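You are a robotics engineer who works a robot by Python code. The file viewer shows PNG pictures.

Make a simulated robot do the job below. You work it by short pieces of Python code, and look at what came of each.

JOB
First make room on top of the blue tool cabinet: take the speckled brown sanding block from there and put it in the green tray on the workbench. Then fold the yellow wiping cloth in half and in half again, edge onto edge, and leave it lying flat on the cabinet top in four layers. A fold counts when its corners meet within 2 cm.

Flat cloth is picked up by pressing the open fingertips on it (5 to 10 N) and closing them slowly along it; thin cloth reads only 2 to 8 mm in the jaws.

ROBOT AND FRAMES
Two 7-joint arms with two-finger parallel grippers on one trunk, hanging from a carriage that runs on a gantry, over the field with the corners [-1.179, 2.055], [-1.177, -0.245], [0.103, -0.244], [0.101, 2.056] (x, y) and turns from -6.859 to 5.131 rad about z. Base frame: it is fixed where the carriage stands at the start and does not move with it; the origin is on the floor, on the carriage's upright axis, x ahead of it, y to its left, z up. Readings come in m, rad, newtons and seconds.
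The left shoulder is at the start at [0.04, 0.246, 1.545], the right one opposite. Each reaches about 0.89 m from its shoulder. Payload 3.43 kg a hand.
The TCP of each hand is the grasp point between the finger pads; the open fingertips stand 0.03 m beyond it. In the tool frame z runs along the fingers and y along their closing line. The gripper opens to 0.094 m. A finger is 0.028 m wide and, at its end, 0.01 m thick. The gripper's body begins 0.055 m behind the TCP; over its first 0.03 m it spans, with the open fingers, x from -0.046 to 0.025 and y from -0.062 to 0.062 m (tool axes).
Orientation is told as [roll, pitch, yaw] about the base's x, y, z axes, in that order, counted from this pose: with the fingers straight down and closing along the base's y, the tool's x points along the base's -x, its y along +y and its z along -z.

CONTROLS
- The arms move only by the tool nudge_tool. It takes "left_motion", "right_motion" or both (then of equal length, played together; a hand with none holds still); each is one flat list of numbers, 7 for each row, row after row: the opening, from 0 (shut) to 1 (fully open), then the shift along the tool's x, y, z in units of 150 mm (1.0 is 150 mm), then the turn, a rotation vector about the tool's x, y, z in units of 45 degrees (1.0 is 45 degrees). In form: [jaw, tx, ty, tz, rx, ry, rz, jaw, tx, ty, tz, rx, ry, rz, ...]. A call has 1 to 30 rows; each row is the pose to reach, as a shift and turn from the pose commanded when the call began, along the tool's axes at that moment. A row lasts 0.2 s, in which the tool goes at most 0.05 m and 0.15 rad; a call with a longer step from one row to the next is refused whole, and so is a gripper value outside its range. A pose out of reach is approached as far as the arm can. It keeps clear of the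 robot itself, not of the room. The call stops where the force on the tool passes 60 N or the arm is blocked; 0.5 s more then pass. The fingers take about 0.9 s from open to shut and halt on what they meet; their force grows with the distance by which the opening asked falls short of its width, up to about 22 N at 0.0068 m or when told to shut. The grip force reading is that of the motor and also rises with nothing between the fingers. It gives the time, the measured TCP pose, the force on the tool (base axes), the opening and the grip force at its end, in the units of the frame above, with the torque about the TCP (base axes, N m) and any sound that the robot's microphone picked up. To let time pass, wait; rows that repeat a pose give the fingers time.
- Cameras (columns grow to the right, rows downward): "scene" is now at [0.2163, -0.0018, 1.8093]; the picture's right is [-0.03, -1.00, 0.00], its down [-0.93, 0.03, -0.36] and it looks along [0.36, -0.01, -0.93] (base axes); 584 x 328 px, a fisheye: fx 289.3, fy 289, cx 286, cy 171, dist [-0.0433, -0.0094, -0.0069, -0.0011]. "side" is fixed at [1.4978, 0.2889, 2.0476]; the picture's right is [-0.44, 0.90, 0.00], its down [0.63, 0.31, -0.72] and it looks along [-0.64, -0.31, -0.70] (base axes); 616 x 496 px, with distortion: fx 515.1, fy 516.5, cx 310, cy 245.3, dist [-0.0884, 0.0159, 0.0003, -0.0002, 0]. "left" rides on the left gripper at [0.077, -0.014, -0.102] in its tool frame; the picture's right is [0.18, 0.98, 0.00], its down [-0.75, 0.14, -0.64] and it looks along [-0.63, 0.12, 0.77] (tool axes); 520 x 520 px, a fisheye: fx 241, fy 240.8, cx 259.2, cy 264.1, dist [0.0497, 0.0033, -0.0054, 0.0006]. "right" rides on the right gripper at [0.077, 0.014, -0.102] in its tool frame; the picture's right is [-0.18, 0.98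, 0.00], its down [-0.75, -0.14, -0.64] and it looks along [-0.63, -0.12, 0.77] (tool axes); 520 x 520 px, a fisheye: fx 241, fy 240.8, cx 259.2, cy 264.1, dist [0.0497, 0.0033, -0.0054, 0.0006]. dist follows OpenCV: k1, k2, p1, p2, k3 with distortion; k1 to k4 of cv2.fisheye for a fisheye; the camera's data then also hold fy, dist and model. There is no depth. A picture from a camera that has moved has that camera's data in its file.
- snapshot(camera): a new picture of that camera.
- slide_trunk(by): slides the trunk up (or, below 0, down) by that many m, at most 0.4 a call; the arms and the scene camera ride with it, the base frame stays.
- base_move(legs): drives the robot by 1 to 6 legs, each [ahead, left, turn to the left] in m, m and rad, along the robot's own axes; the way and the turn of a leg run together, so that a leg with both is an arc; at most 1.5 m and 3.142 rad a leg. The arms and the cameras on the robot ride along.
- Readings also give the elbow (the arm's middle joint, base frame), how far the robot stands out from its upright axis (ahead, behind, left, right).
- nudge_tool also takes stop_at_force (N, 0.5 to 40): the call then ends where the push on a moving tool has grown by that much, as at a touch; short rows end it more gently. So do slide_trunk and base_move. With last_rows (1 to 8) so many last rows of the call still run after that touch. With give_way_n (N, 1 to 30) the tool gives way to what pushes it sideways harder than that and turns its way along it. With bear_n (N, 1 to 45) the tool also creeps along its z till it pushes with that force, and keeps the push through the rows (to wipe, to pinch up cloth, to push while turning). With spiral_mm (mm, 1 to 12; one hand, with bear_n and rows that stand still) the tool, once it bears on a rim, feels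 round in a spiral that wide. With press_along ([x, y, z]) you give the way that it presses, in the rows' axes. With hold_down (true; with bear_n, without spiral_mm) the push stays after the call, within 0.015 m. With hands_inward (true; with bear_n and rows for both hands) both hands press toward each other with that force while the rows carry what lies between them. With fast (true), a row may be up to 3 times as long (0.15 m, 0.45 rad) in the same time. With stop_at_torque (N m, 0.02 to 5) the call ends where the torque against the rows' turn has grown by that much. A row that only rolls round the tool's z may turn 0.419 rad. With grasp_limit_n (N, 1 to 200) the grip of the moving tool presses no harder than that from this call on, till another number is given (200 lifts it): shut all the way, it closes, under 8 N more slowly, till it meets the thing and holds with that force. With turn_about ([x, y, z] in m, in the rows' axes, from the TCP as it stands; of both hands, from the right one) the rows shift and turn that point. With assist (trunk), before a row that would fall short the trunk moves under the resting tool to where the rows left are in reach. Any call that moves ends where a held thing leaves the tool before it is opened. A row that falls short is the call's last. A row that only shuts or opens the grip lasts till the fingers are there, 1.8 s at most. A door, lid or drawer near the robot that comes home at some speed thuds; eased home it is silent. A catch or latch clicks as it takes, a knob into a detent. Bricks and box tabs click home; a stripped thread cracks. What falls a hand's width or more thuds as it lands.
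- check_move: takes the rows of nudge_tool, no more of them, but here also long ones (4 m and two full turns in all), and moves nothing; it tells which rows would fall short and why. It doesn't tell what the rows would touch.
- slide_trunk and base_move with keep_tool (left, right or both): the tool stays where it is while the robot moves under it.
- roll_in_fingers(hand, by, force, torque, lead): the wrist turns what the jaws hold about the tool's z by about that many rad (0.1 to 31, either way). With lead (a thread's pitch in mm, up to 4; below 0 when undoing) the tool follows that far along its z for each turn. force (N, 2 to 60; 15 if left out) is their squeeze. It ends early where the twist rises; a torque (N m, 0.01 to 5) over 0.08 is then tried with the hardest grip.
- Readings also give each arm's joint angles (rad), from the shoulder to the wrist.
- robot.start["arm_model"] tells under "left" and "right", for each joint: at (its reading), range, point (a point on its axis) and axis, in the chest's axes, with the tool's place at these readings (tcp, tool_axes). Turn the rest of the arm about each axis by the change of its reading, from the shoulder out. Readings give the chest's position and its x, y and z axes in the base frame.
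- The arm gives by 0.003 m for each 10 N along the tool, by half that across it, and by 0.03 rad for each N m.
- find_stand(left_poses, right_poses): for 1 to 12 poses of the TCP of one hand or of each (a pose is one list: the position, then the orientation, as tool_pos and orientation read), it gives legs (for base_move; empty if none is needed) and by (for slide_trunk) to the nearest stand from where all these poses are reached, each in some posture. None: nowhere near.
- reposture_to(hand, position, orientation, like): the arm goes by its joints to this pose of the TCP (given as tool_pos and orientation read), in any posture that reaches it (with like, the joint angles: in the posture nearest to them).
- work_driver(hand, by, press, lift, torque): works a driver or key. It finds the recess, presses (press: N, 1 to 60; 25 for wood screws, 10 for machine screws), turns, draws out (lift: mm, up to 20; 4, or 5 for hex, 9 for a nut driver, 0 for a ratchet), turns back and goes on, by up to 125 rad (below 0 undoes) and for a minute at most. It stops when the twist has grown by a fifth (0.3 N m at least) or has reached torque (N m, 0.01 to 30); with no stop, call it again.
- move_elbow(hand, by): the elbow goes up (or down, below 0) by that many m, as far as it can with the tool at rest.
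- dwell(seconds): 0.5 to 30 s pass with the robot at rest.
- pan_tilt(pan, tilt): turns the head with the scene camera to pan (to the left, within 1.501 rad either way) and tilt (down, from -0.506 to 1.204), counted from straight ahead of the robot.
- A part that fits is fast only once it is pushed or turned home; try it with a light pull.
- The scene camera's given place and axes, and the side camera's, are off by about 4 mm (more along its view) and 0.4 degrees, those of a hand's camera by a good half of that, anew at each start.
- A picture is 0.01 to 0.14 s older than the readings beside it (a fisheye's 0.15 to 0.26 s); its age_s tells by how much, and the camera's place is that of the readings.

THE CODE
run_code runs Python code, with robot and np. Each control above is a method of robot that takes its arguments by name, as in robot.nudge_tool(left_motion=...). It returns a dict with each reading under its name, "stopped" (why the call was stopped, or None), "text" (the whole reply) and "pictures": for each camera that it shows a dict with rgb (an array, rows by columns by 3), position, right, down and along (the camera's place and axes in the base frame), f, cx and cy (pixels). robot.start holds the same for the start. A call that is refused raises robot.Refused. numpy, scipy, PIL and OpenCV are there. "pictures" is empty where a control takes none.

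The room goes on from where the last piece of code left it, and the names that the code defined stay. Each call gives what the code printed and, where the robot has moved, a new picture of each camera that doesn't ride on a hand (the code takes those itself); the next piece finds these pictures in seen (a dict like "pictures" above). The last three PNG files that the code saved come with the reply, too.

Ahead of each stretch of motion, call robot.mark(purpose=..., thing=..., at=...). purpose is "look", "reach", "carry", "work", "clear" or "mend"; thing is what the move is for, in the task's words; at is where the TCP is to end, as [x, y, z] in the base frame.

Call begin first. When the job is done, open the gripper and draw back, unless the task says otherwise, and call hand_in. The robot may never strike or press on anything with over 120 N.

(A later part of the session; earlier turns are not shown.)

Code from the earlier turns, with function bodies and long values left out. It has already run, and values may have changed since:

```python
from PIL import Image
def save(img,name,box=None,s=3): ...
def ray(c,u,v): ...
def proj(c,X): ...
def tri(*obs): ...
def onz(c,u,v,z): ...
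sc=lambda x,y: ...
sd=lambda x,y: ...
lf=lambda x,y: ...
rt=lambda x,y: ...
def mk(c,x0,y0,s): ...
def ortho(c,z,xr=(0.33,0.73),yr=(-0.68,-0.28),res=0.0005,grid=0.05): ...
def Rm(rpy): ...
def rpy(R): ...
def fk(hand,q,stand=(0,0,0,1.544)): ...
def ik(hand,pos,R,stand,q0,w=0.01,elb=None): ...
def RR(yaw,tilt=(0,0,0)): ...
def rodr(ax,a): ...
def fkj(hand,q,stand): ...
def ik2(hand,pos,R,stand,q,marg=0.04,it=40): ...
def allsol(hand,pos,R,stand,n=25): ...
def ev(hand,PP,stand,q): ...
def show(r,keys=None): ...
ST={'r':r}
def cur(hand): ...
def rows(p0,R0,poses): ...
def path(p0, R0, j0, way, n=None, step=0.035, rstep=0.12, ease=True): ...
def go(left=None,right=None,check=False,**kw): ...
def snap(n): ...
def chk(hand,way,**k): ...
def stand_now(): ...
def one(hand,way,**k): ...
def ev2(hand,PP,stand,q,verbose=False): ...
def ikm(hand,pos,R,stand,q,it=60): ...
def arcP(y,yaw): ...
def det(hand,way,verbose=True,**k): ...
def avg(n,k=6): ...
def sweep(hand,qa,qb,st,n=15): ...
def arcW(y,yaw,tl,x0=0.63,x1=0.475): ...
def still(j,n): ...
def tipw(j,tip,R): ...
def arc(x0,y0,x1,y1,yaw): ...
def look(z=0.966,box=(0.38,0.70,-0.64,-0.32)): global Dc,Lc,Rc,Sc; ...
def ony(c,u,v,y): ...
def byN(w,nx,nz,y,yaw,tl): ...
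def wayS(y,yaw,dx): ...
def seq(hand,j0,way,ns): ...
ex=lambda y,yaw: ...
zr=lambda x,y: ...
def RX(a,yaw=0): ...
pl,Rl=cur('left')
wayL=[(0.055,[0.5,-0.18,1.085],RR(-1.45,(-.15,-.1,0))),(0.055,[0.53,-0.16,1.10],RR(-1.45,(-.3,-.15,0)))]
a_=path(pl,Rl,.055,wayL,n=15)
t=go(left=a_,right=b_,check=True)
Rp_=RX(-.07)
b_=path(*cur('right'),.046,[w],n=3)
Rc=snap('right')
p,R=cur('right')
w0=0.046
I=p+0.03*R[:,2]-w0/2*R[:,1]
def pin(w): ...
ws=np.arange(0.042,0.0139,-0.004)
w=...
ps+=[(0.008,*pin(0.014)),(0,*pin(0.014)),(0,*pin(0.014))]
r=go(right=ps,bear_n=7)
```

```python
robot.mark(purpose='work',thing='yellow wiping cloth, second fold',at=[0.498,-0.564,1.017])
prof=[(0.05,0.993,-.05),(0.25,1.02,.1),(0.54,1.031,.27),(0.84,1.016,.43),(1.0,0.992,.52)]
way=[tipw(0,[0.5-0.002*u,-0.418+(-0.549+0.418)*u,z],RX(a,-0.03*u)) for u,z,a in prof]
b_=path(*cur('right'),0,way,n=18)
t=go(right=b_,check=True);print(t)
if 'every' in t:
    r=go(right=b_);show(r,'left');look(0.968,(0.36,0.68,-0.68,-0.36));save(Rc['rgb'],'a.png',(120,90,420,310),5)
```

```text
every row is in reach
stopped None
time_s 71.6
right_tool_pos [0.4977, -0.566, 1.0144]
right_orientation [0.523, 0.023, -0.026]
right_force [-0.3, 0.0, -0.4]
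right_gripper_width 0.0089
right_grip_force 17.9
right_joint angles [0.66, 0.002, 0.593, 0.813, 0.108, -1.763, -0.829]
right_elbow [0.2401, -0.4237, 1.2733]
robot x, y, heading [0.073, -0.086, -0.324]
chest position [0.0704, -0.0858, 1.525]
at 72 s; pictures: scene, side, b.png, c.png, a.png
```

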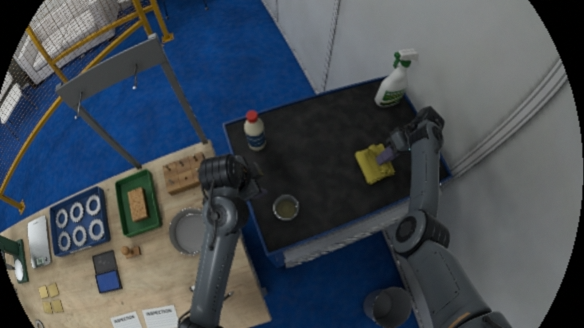

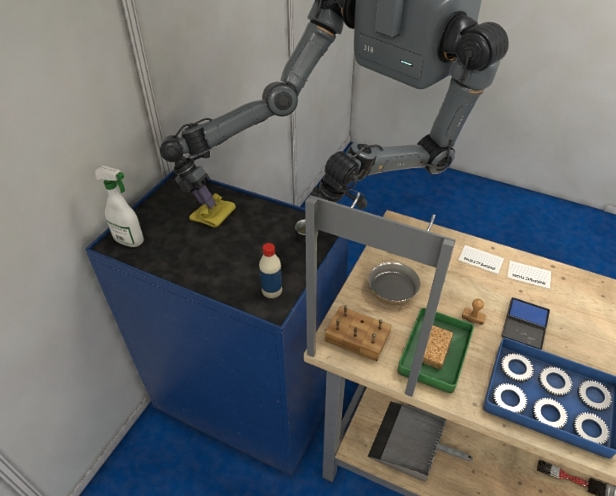

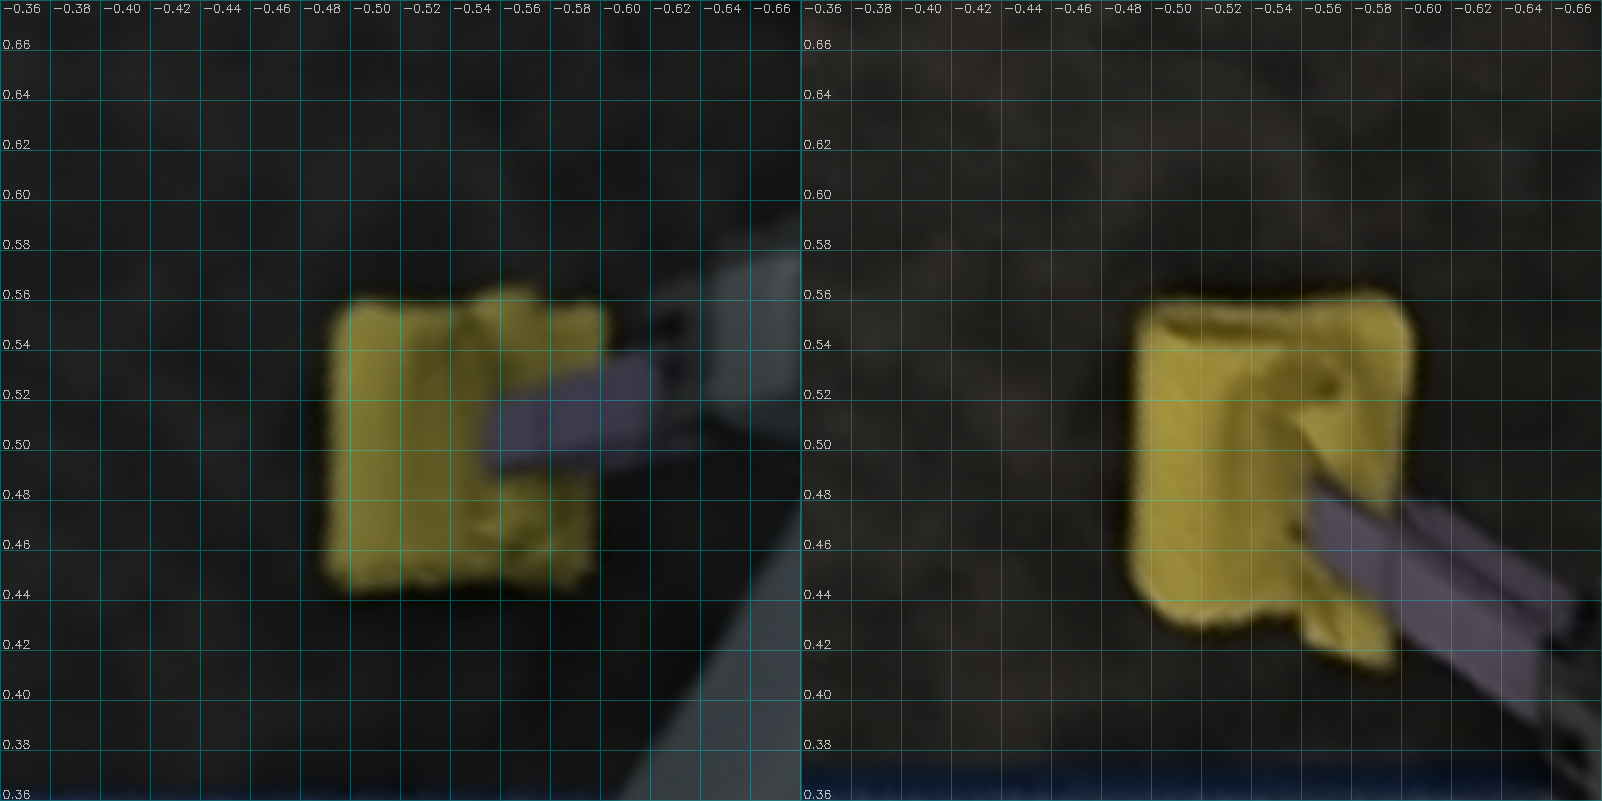

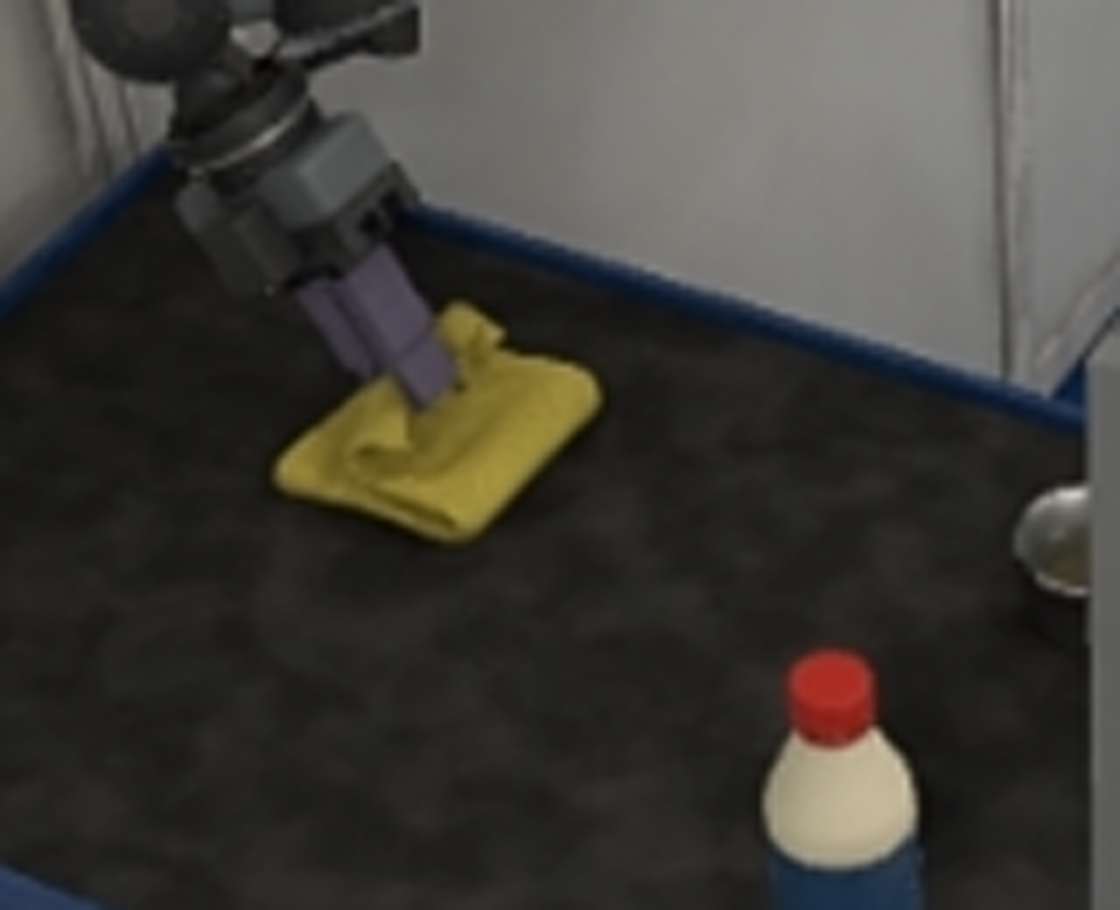

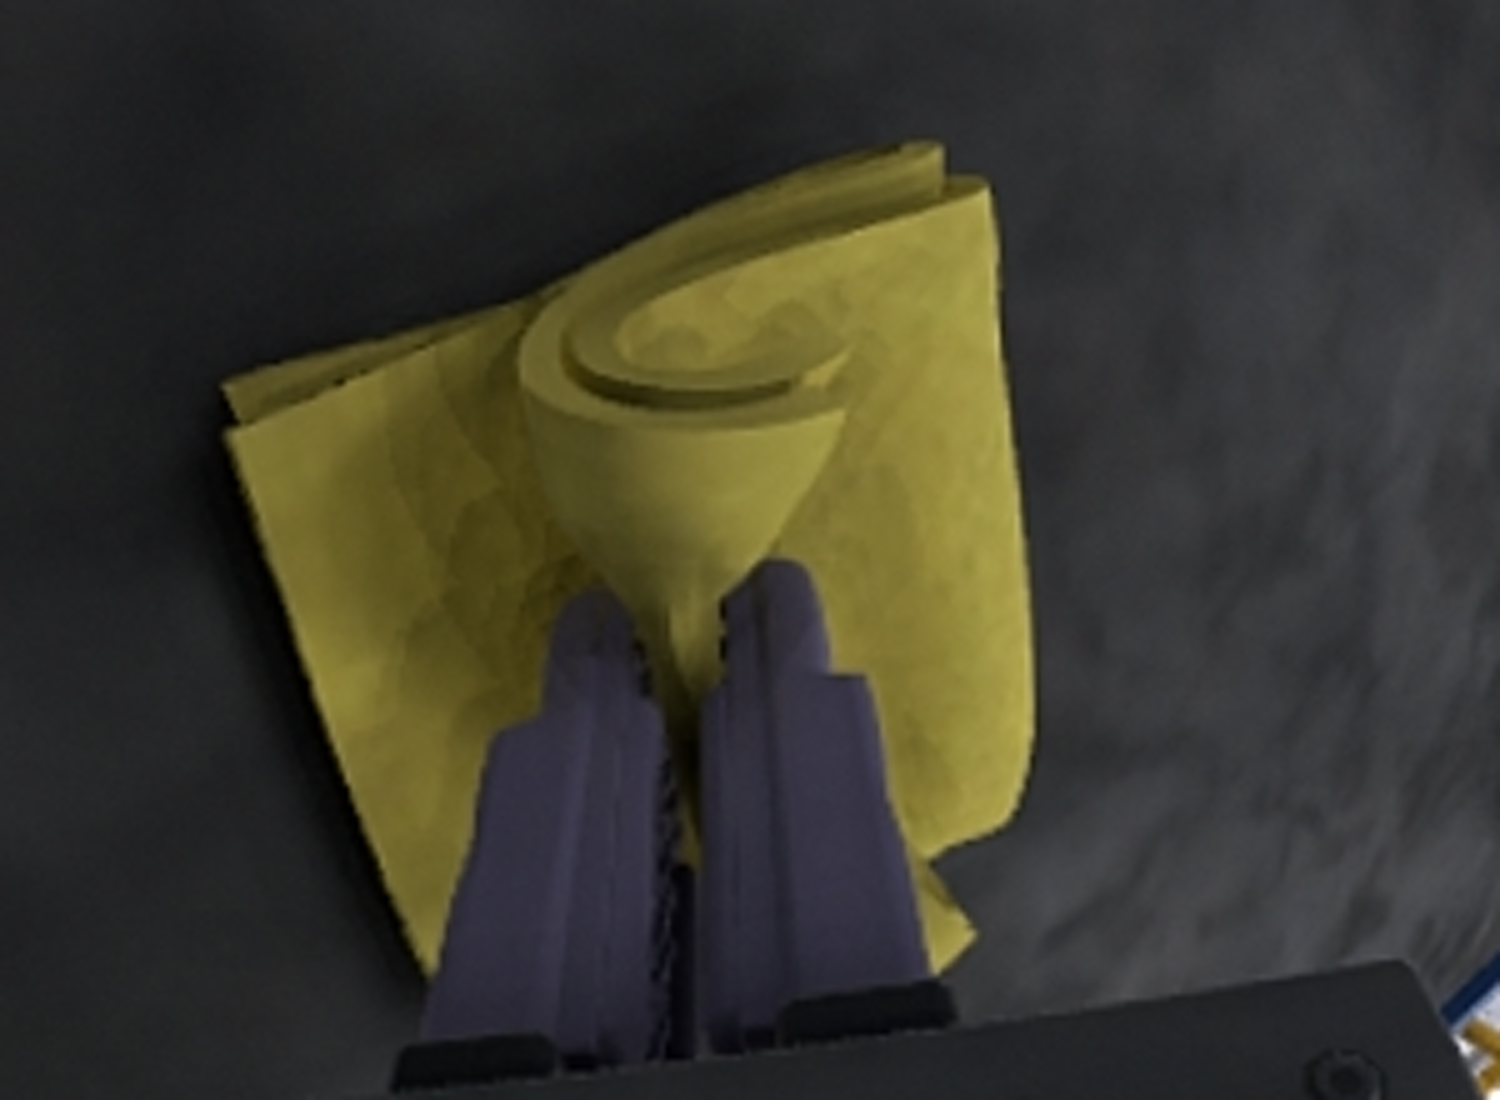

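```python
robot.mark(purpose='clear',thing='yellow wiping cloth, second fold',at=[0.498,-0.57,1.02])
p,R=cur('right')
b_=[(0.02,p+[0,0,0.001],R),(0.04,p+[0,-0.002,0.003],R),(0.04,p+[0,-0.002,0.003],R)]
r=go(right=b_);show(r,'left');look(0.968,(0.36,0.68,-0.68,-0.36));save(Rc['rgb'],'a.png',(120,90,420,310),5)
```

```text
stopped None
time_s 72.4
right_tool_pos [0.4972, -0.5669, 1.0159]
right_orientation [0.521, 0.02, -0.026]
right_force [0.1, -0.2, -0.2]
right_gripper_width 0.0397
right_grip_force 0.0
right_joint angles [0.663, 0.003, 0.592, 0.815, 0.108, -1.768, -0.829]
right_elbow [0.2416, -0.4191, 1.2727]
robot x, y, heading [0.0731, -0.086, -0.324]
chest position [0.0705, -0.0859, 1.525]
at 73 s; pictures: scene, side, b.png, c.png, a.png
```

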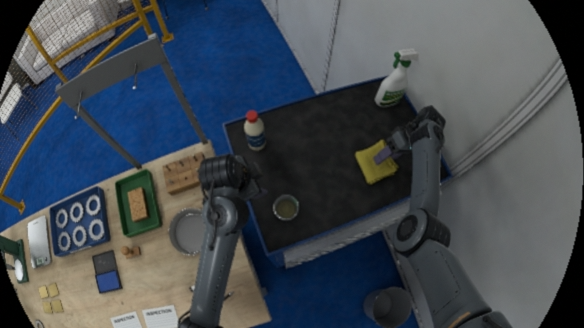

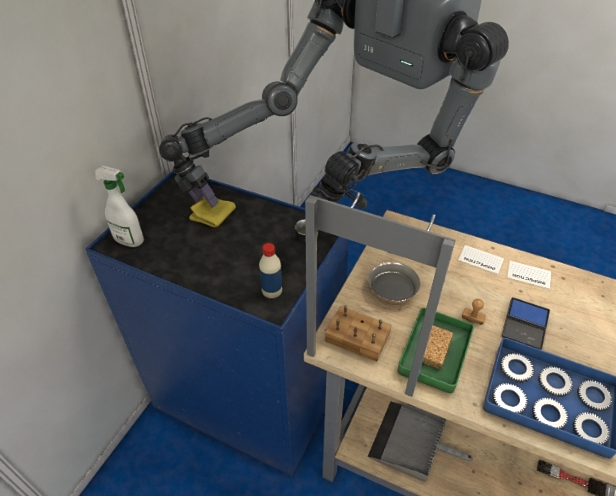

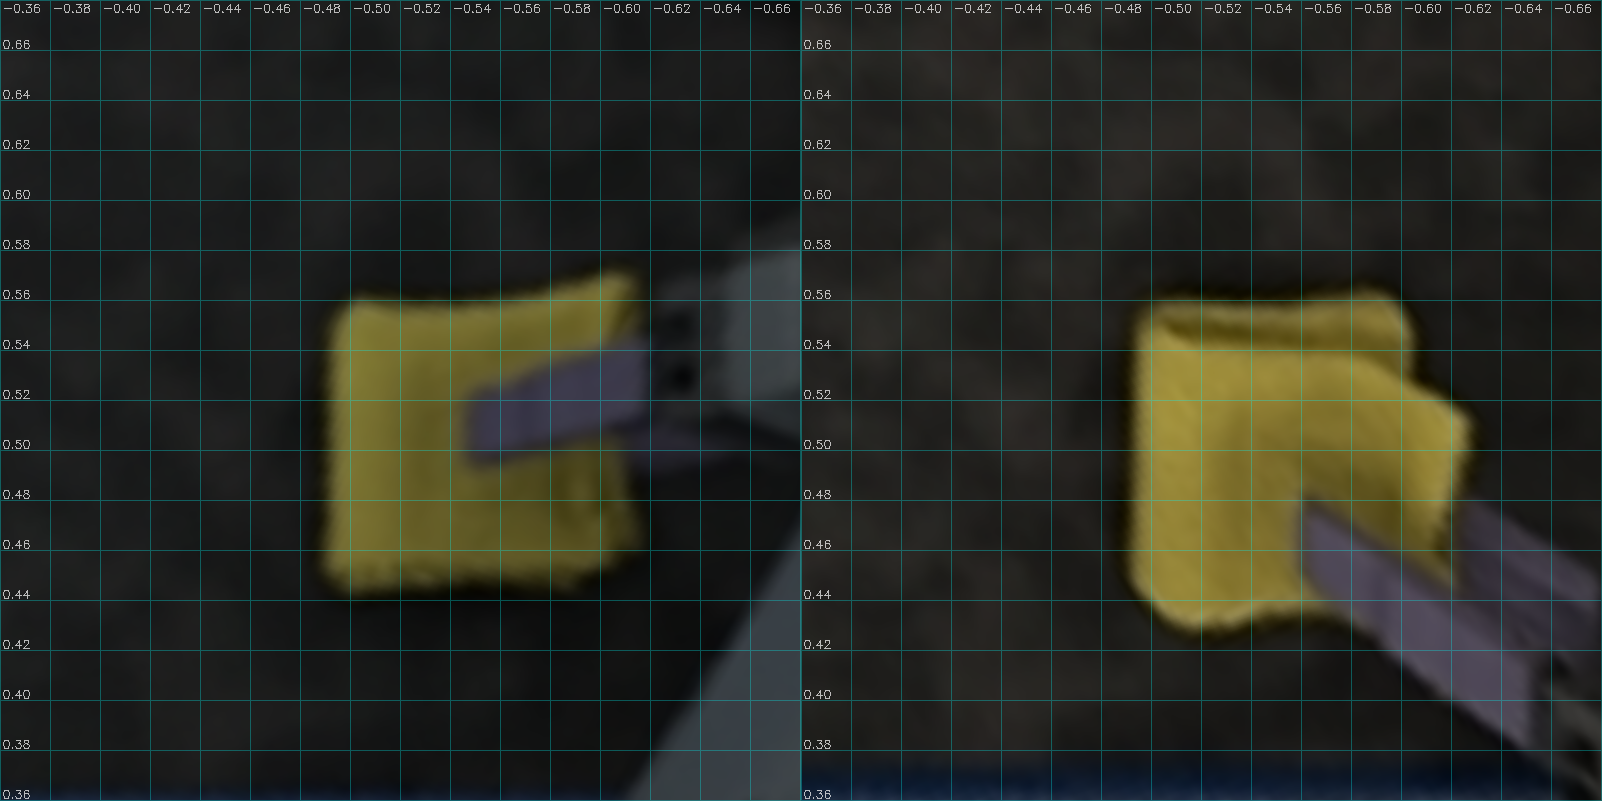

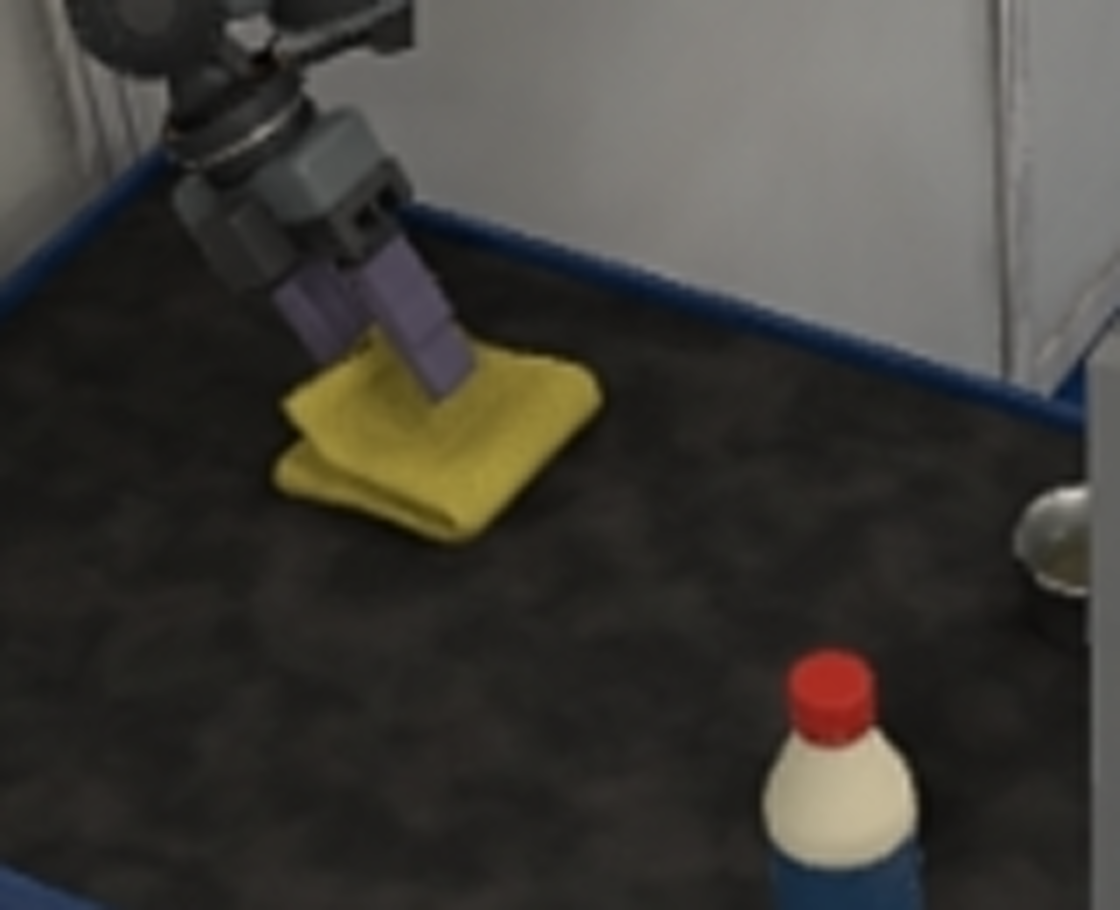

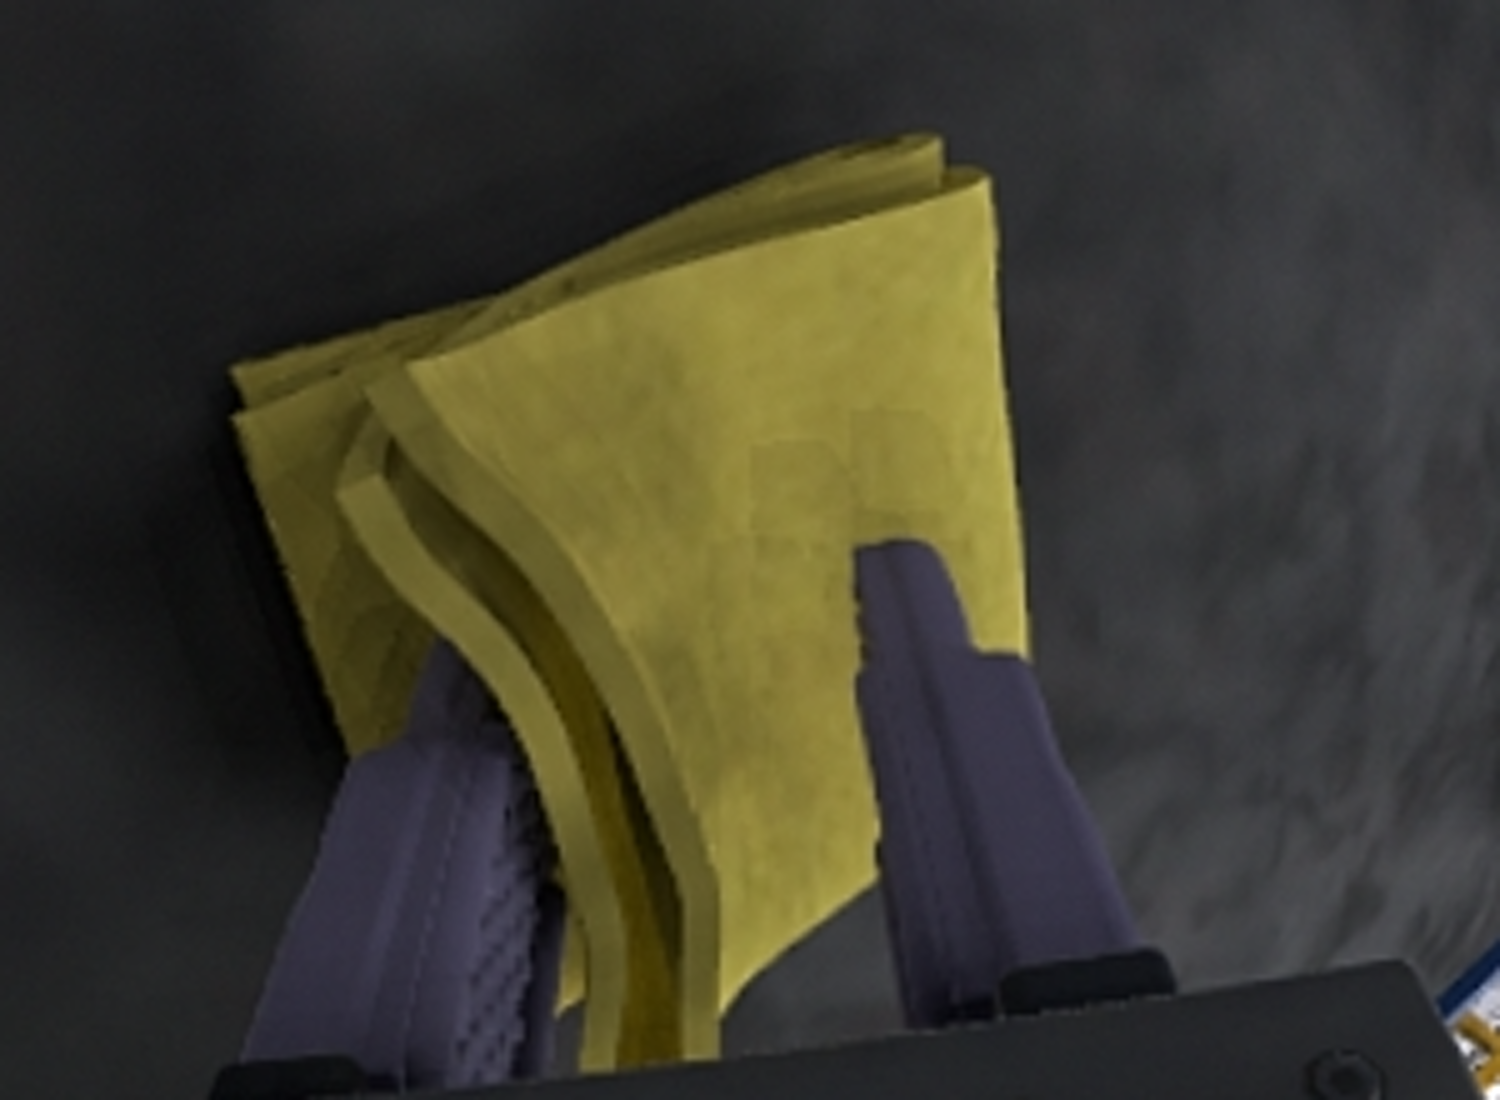

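```python
robot.mark(purpose='clear',thing='yellow wiping cloth, second fold',at=[0.49,-0.59,1.075])
def byN2(w,ny,nz,a,x=0.498):
    R=RX(a,-0.026);return tipw(w,np.array([x,ny,nz])+R[:,1]*w/2,R)
way=[byN2(.052,-0.588,0.981,.45),byN2(.07,-0.612,0.983,.33),byN2(.085,-0.628,1.003,.2),byN2(.094,-0.635,1.045,.05,0.492)]
b_=seq('right',.04,way,[3,3,2,3])
t=go(right=b_,check=True);print(t)
if 'every' in t:
    r=go(right=b_);show(r,'left');look(0.968,(0.36,0.68,-0.68,-0.36));save(Rc['rgb'],'a.png',(170,110,400,290),6.5)
```

```text
every row is in reach
stopped None
time_s 75.5
right_tool_pos [0.4922, -0.5887, 1.0787]
right_orientation [0.045, 0.0, -0.028]
right_force [0.7, 0.9, 0.5]
right_gripper_width 0.0935
right_grip_force 0.1
right_joint angles [0.436, 0.068, 0.159, 1.318, 0.166, -1.784, -0.637]
right_elbow [0.1815, -0.413, 1.2314]
robot x, y, heading [0.073, -0.086, -0.324]
chest position [0.0704, -0.0858, 1.525]
at 75 s; pictures: scene, side, b.png, c.png, a.png
```

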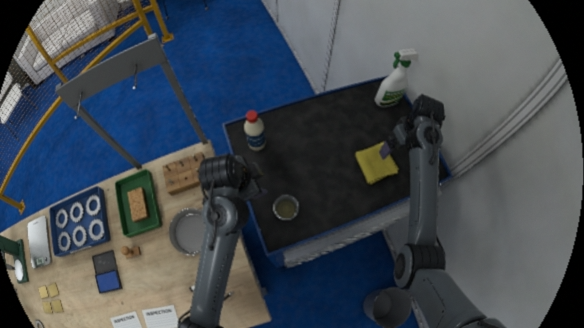

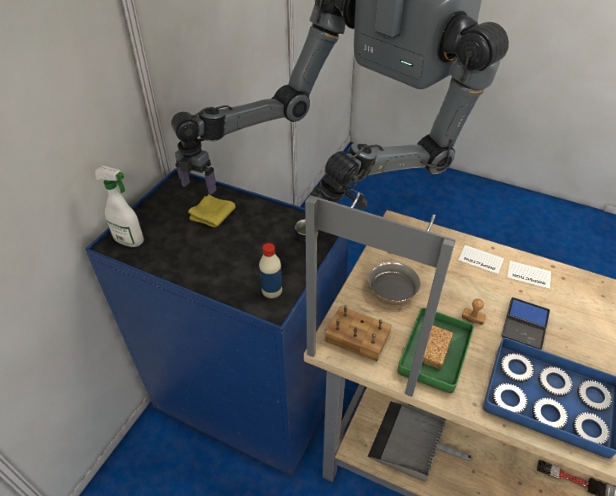

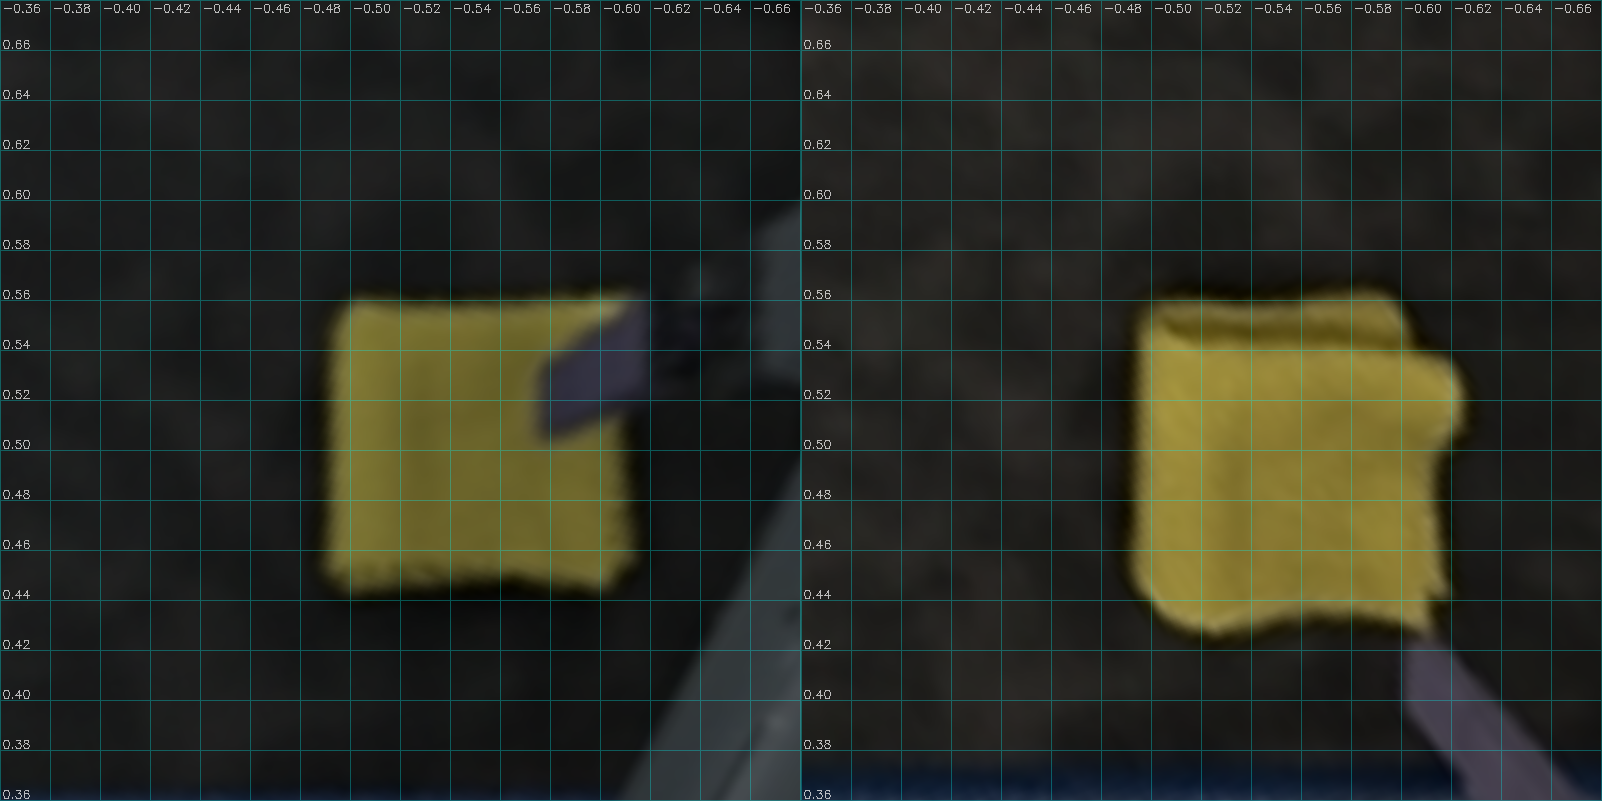

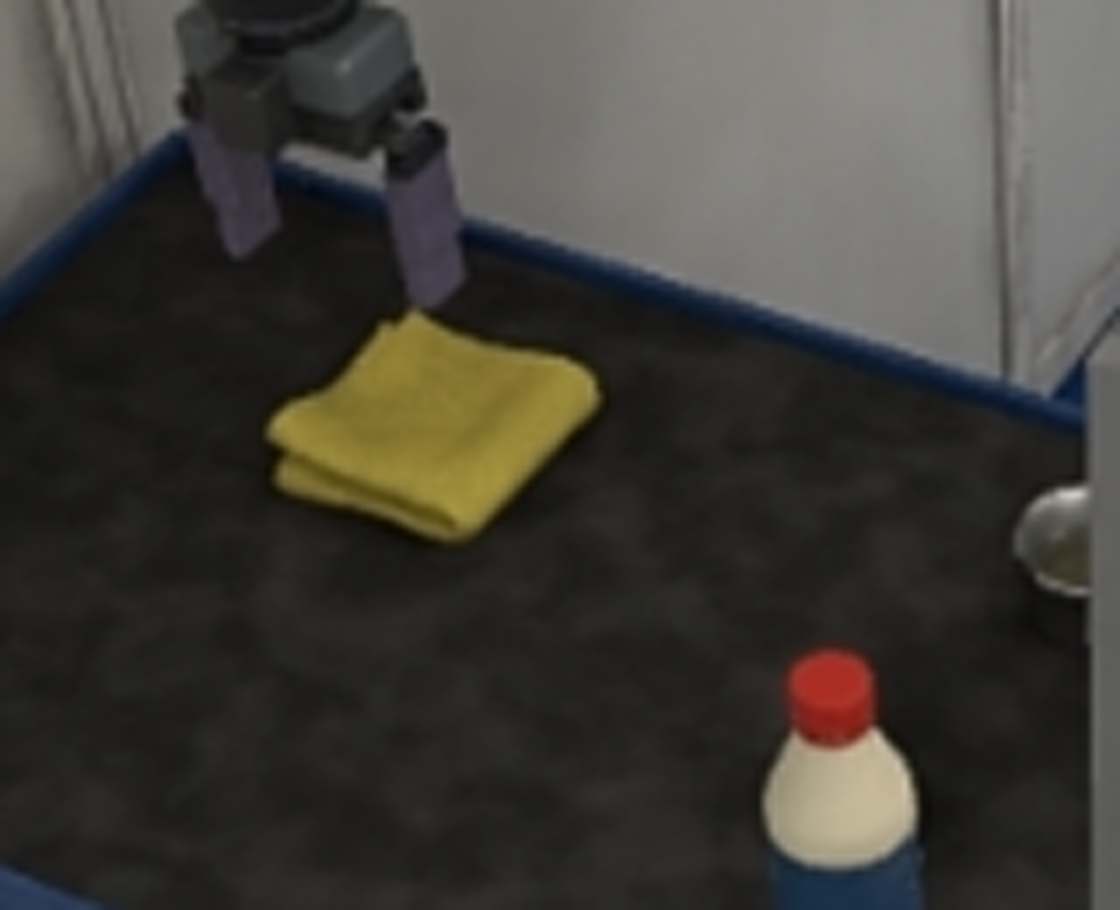

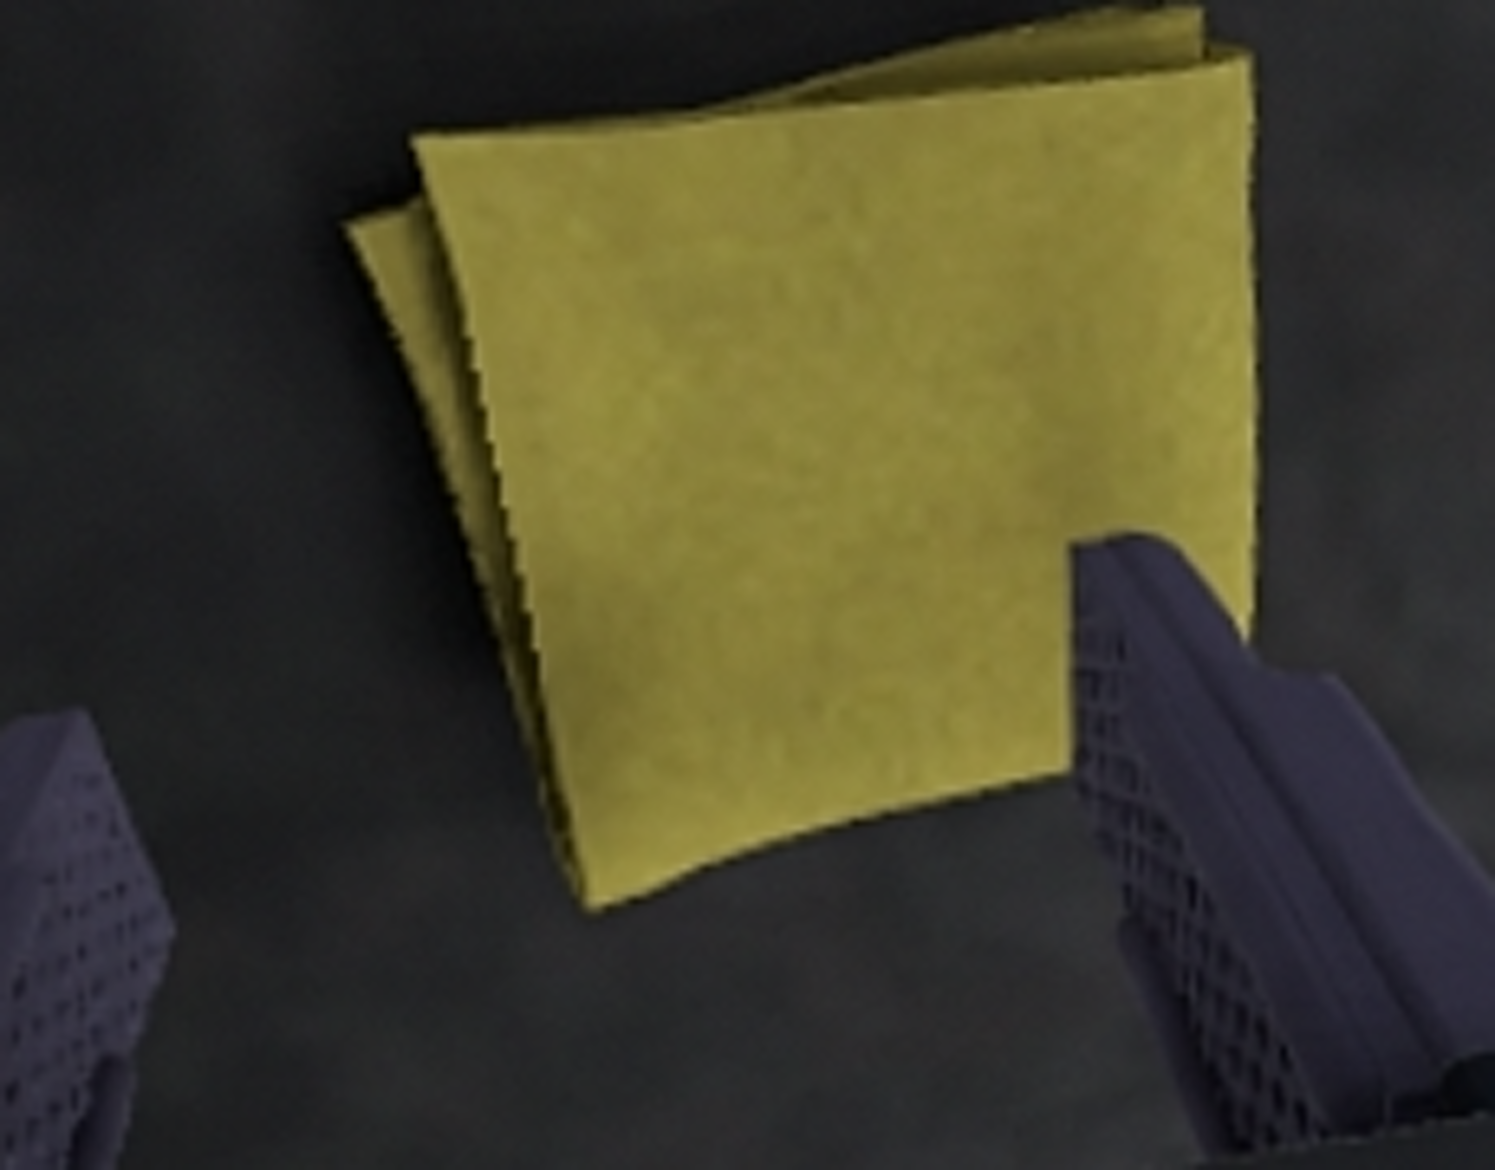

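```python
zr=mk(Rc,170,110,6.5);zs=mk(Dc,150,150,7)
save(Sc['rgb'],'a.png',(345,130,410,195),16);save(Dc['rgb'],'b.png',(180,185,245,235),20)
A_=tri(zr(413,136),zs(414,309));B_=tri(zr(345,224),zs(381,323));F_=tri(zr(590,908),zs(265,432))
print('top corner',A_,'third layer corner',B_,'top fold-end',F_)
print('loop near end',tri(zr(1250,60),zs(598,388)))
# lower two corners from the picture taken just before (pose at release)
Rprev=None
print(Sc['position'],Rc['position'])
Image.fromarray(np.hstack([ortho(Rc,z,(0.42,0.58),(-0.63,-0.47),0.0002,0.01) for z in (0.964,0.98)])).save('c.png')
```

```text
top corner (array([ 0.442, -0.596,  0.983]), [0.0018, 0.0018]) third layer corner (array([ 0.452, -0.608,  0.977]), [0.0025, 0.0025]) top fold-end (array([ 0.554, -0.599,  0.991]), [0.0024, 0.0024])
loop near end (array([ 0.45, -0.49,  0.98]), [0.0012, 0.0012])
[ 0.276 -0.158  1.789] [ 0.416 -0.578  1.181]
at 75 s; pictures: a.png, b.png, c.png
```

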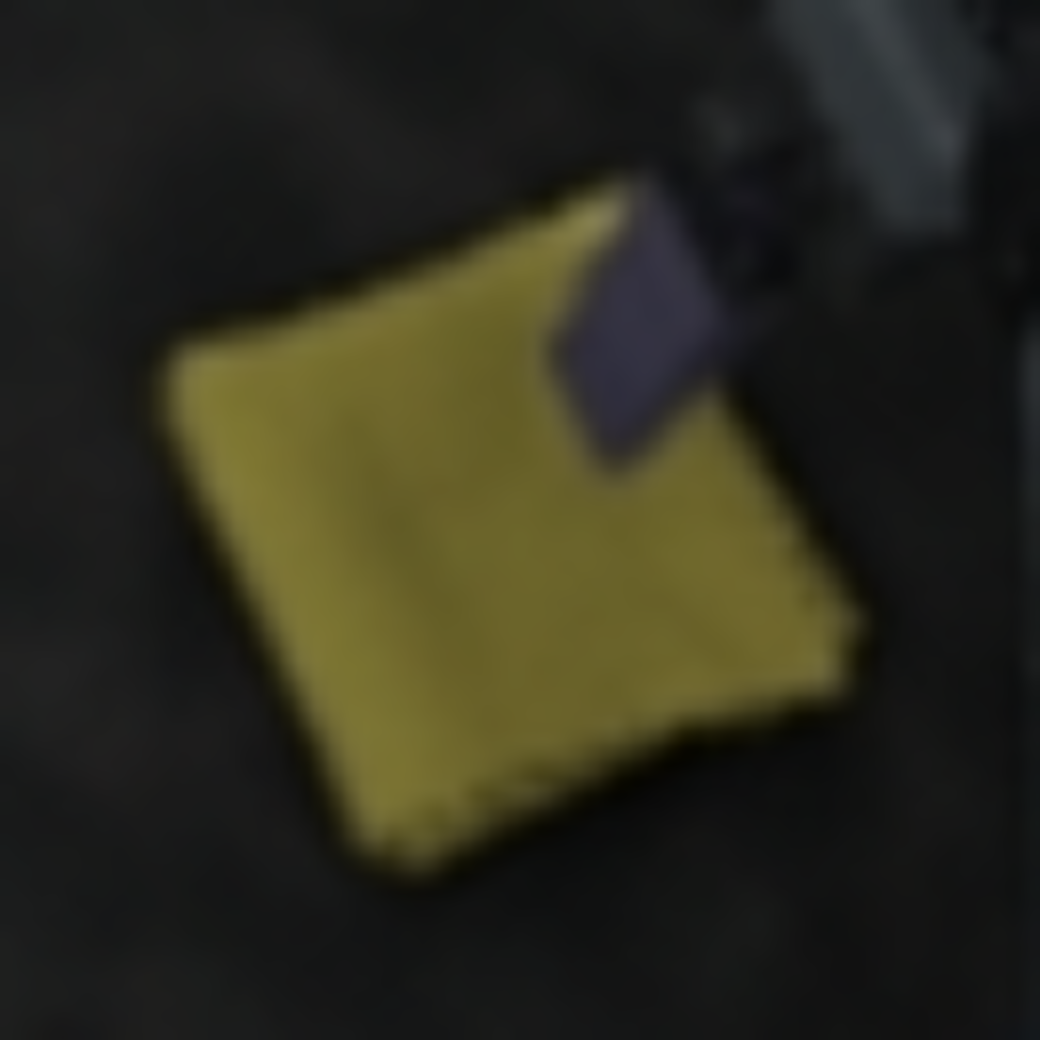

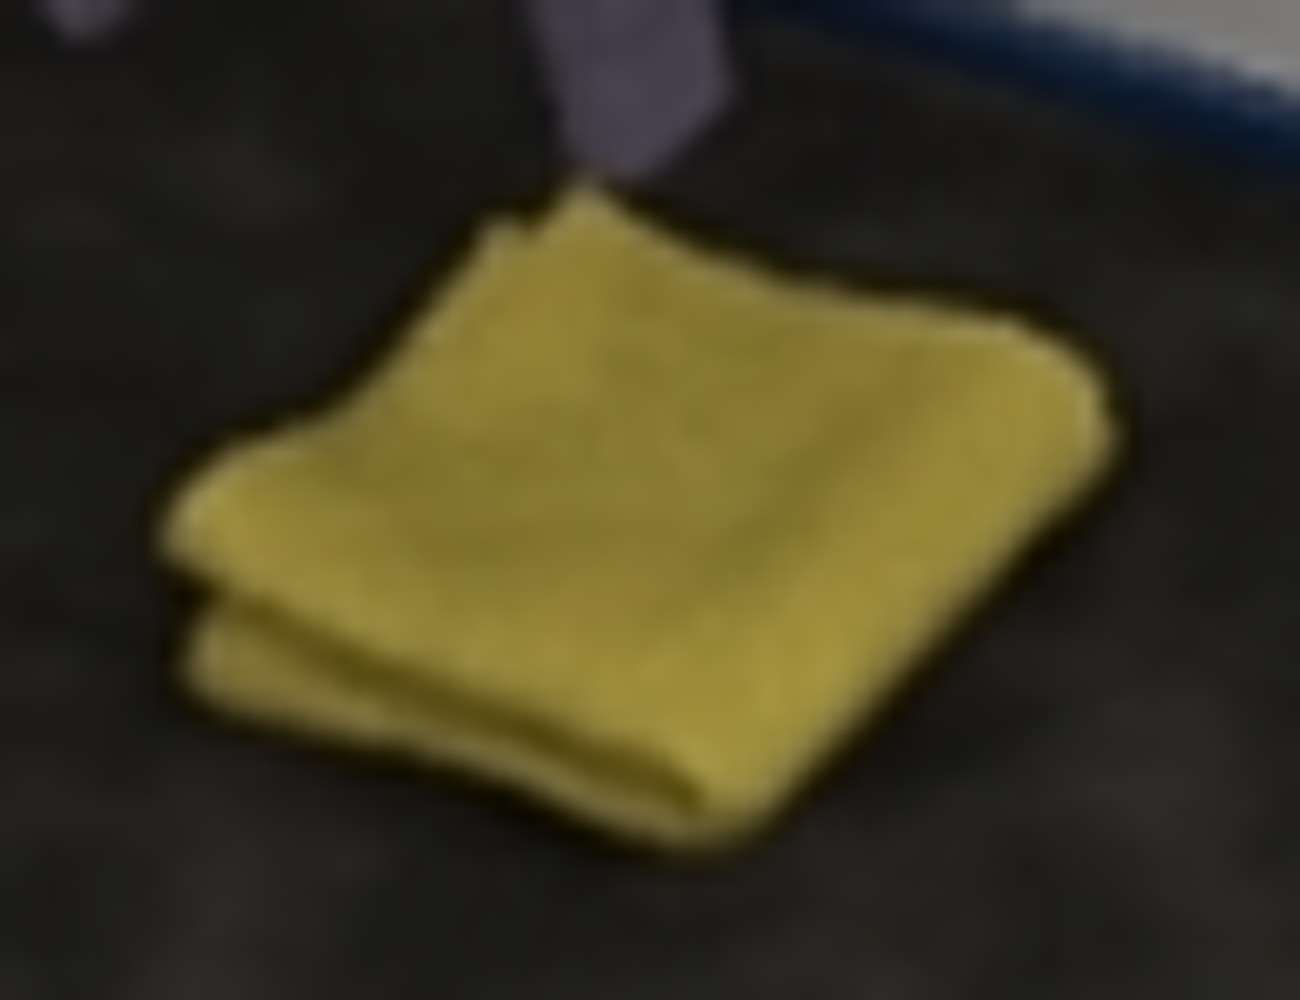

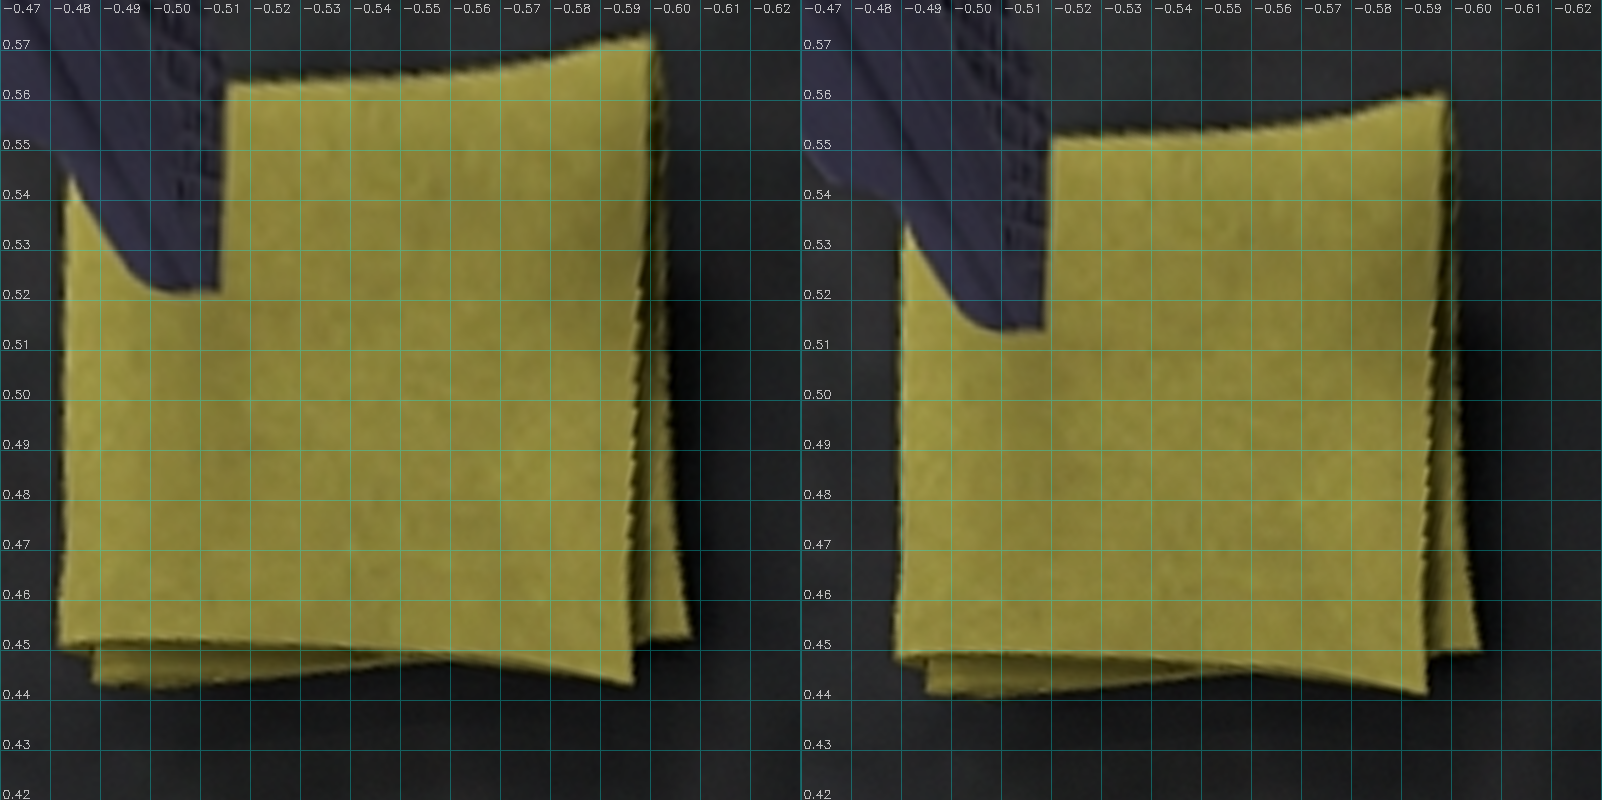

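```python
def handcam(p,o):
    R=Rm(o);c=dict(Rc);pn,Rn=cur('right')
    for k in('right','down','along'): c[k]=R@Rn.T@np.array(Rc[k])
    c['position']=np.array(p)+R@Rn.T@(np.array(Rc['position'])-pn);return c
cA=handcam([0.4972,-0.5669,1.0159],[0.521,0.02,-0.026]);fA=mk(cA,120,90,5)
cB=handcam([0.4986,-0.3941,1.0191],[-0.088,0,0.002]);fB=lambda x,y:mk(cB,0,0,1.7)(x-884,y)
print('layer1 corner',onz(*fA(232,372),0.963),onz(*fA(232,372),0.9645),'layer2',onz(*fA(236,418),0.967),onz(*fA(236,418),0.970))
print('before pinch',onz(*fB(969,330),.963),onz(*fB(966,342),.967),onz(*fB(1040,479),.972))
print('tri',tri(fA(232,372),fB(969,330)),tri(fA(236,418),fB(966,342)))
zs2=mk(Dc,180,185,20);ss=mk(Sc,345,130,16)
print('A',tri(zr(413,136),zs2(590,180),ss(845,690)),'B',tri(zr(345,224),zs2(490,228),ss(868,625)))
print(robot.check_move(right_motion=still(.094,1))['text'])
```

```text
layer1 corner [ 0.446 -0.589  0.963] [ 0.446 -0.589  0.965] layer2 [ 0.45  -0.591  0.967] [ 0.45  -0.591  0.97 ]
before pinch [ 0.445 -0.593  0.963] [ 0.45  -0.596  0.967] [ 0.551 -0.602  0.972]
tri (array([ 0.445, -0.589,  0.966]), [0.0005, 0.0005]) (array([ 0.45 , -0.591,  0.97 ]), [0.0003, 0.0003])
A (array([ 0.441, -0.595,  0.983]), [0.001, 0.0017, 0.0007]) B (array([ 0.452, -0.609,  0.977]), [0.0029, 0.002, 0.001])
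every row is in reach
at 75 s; pictures: scene, side
```

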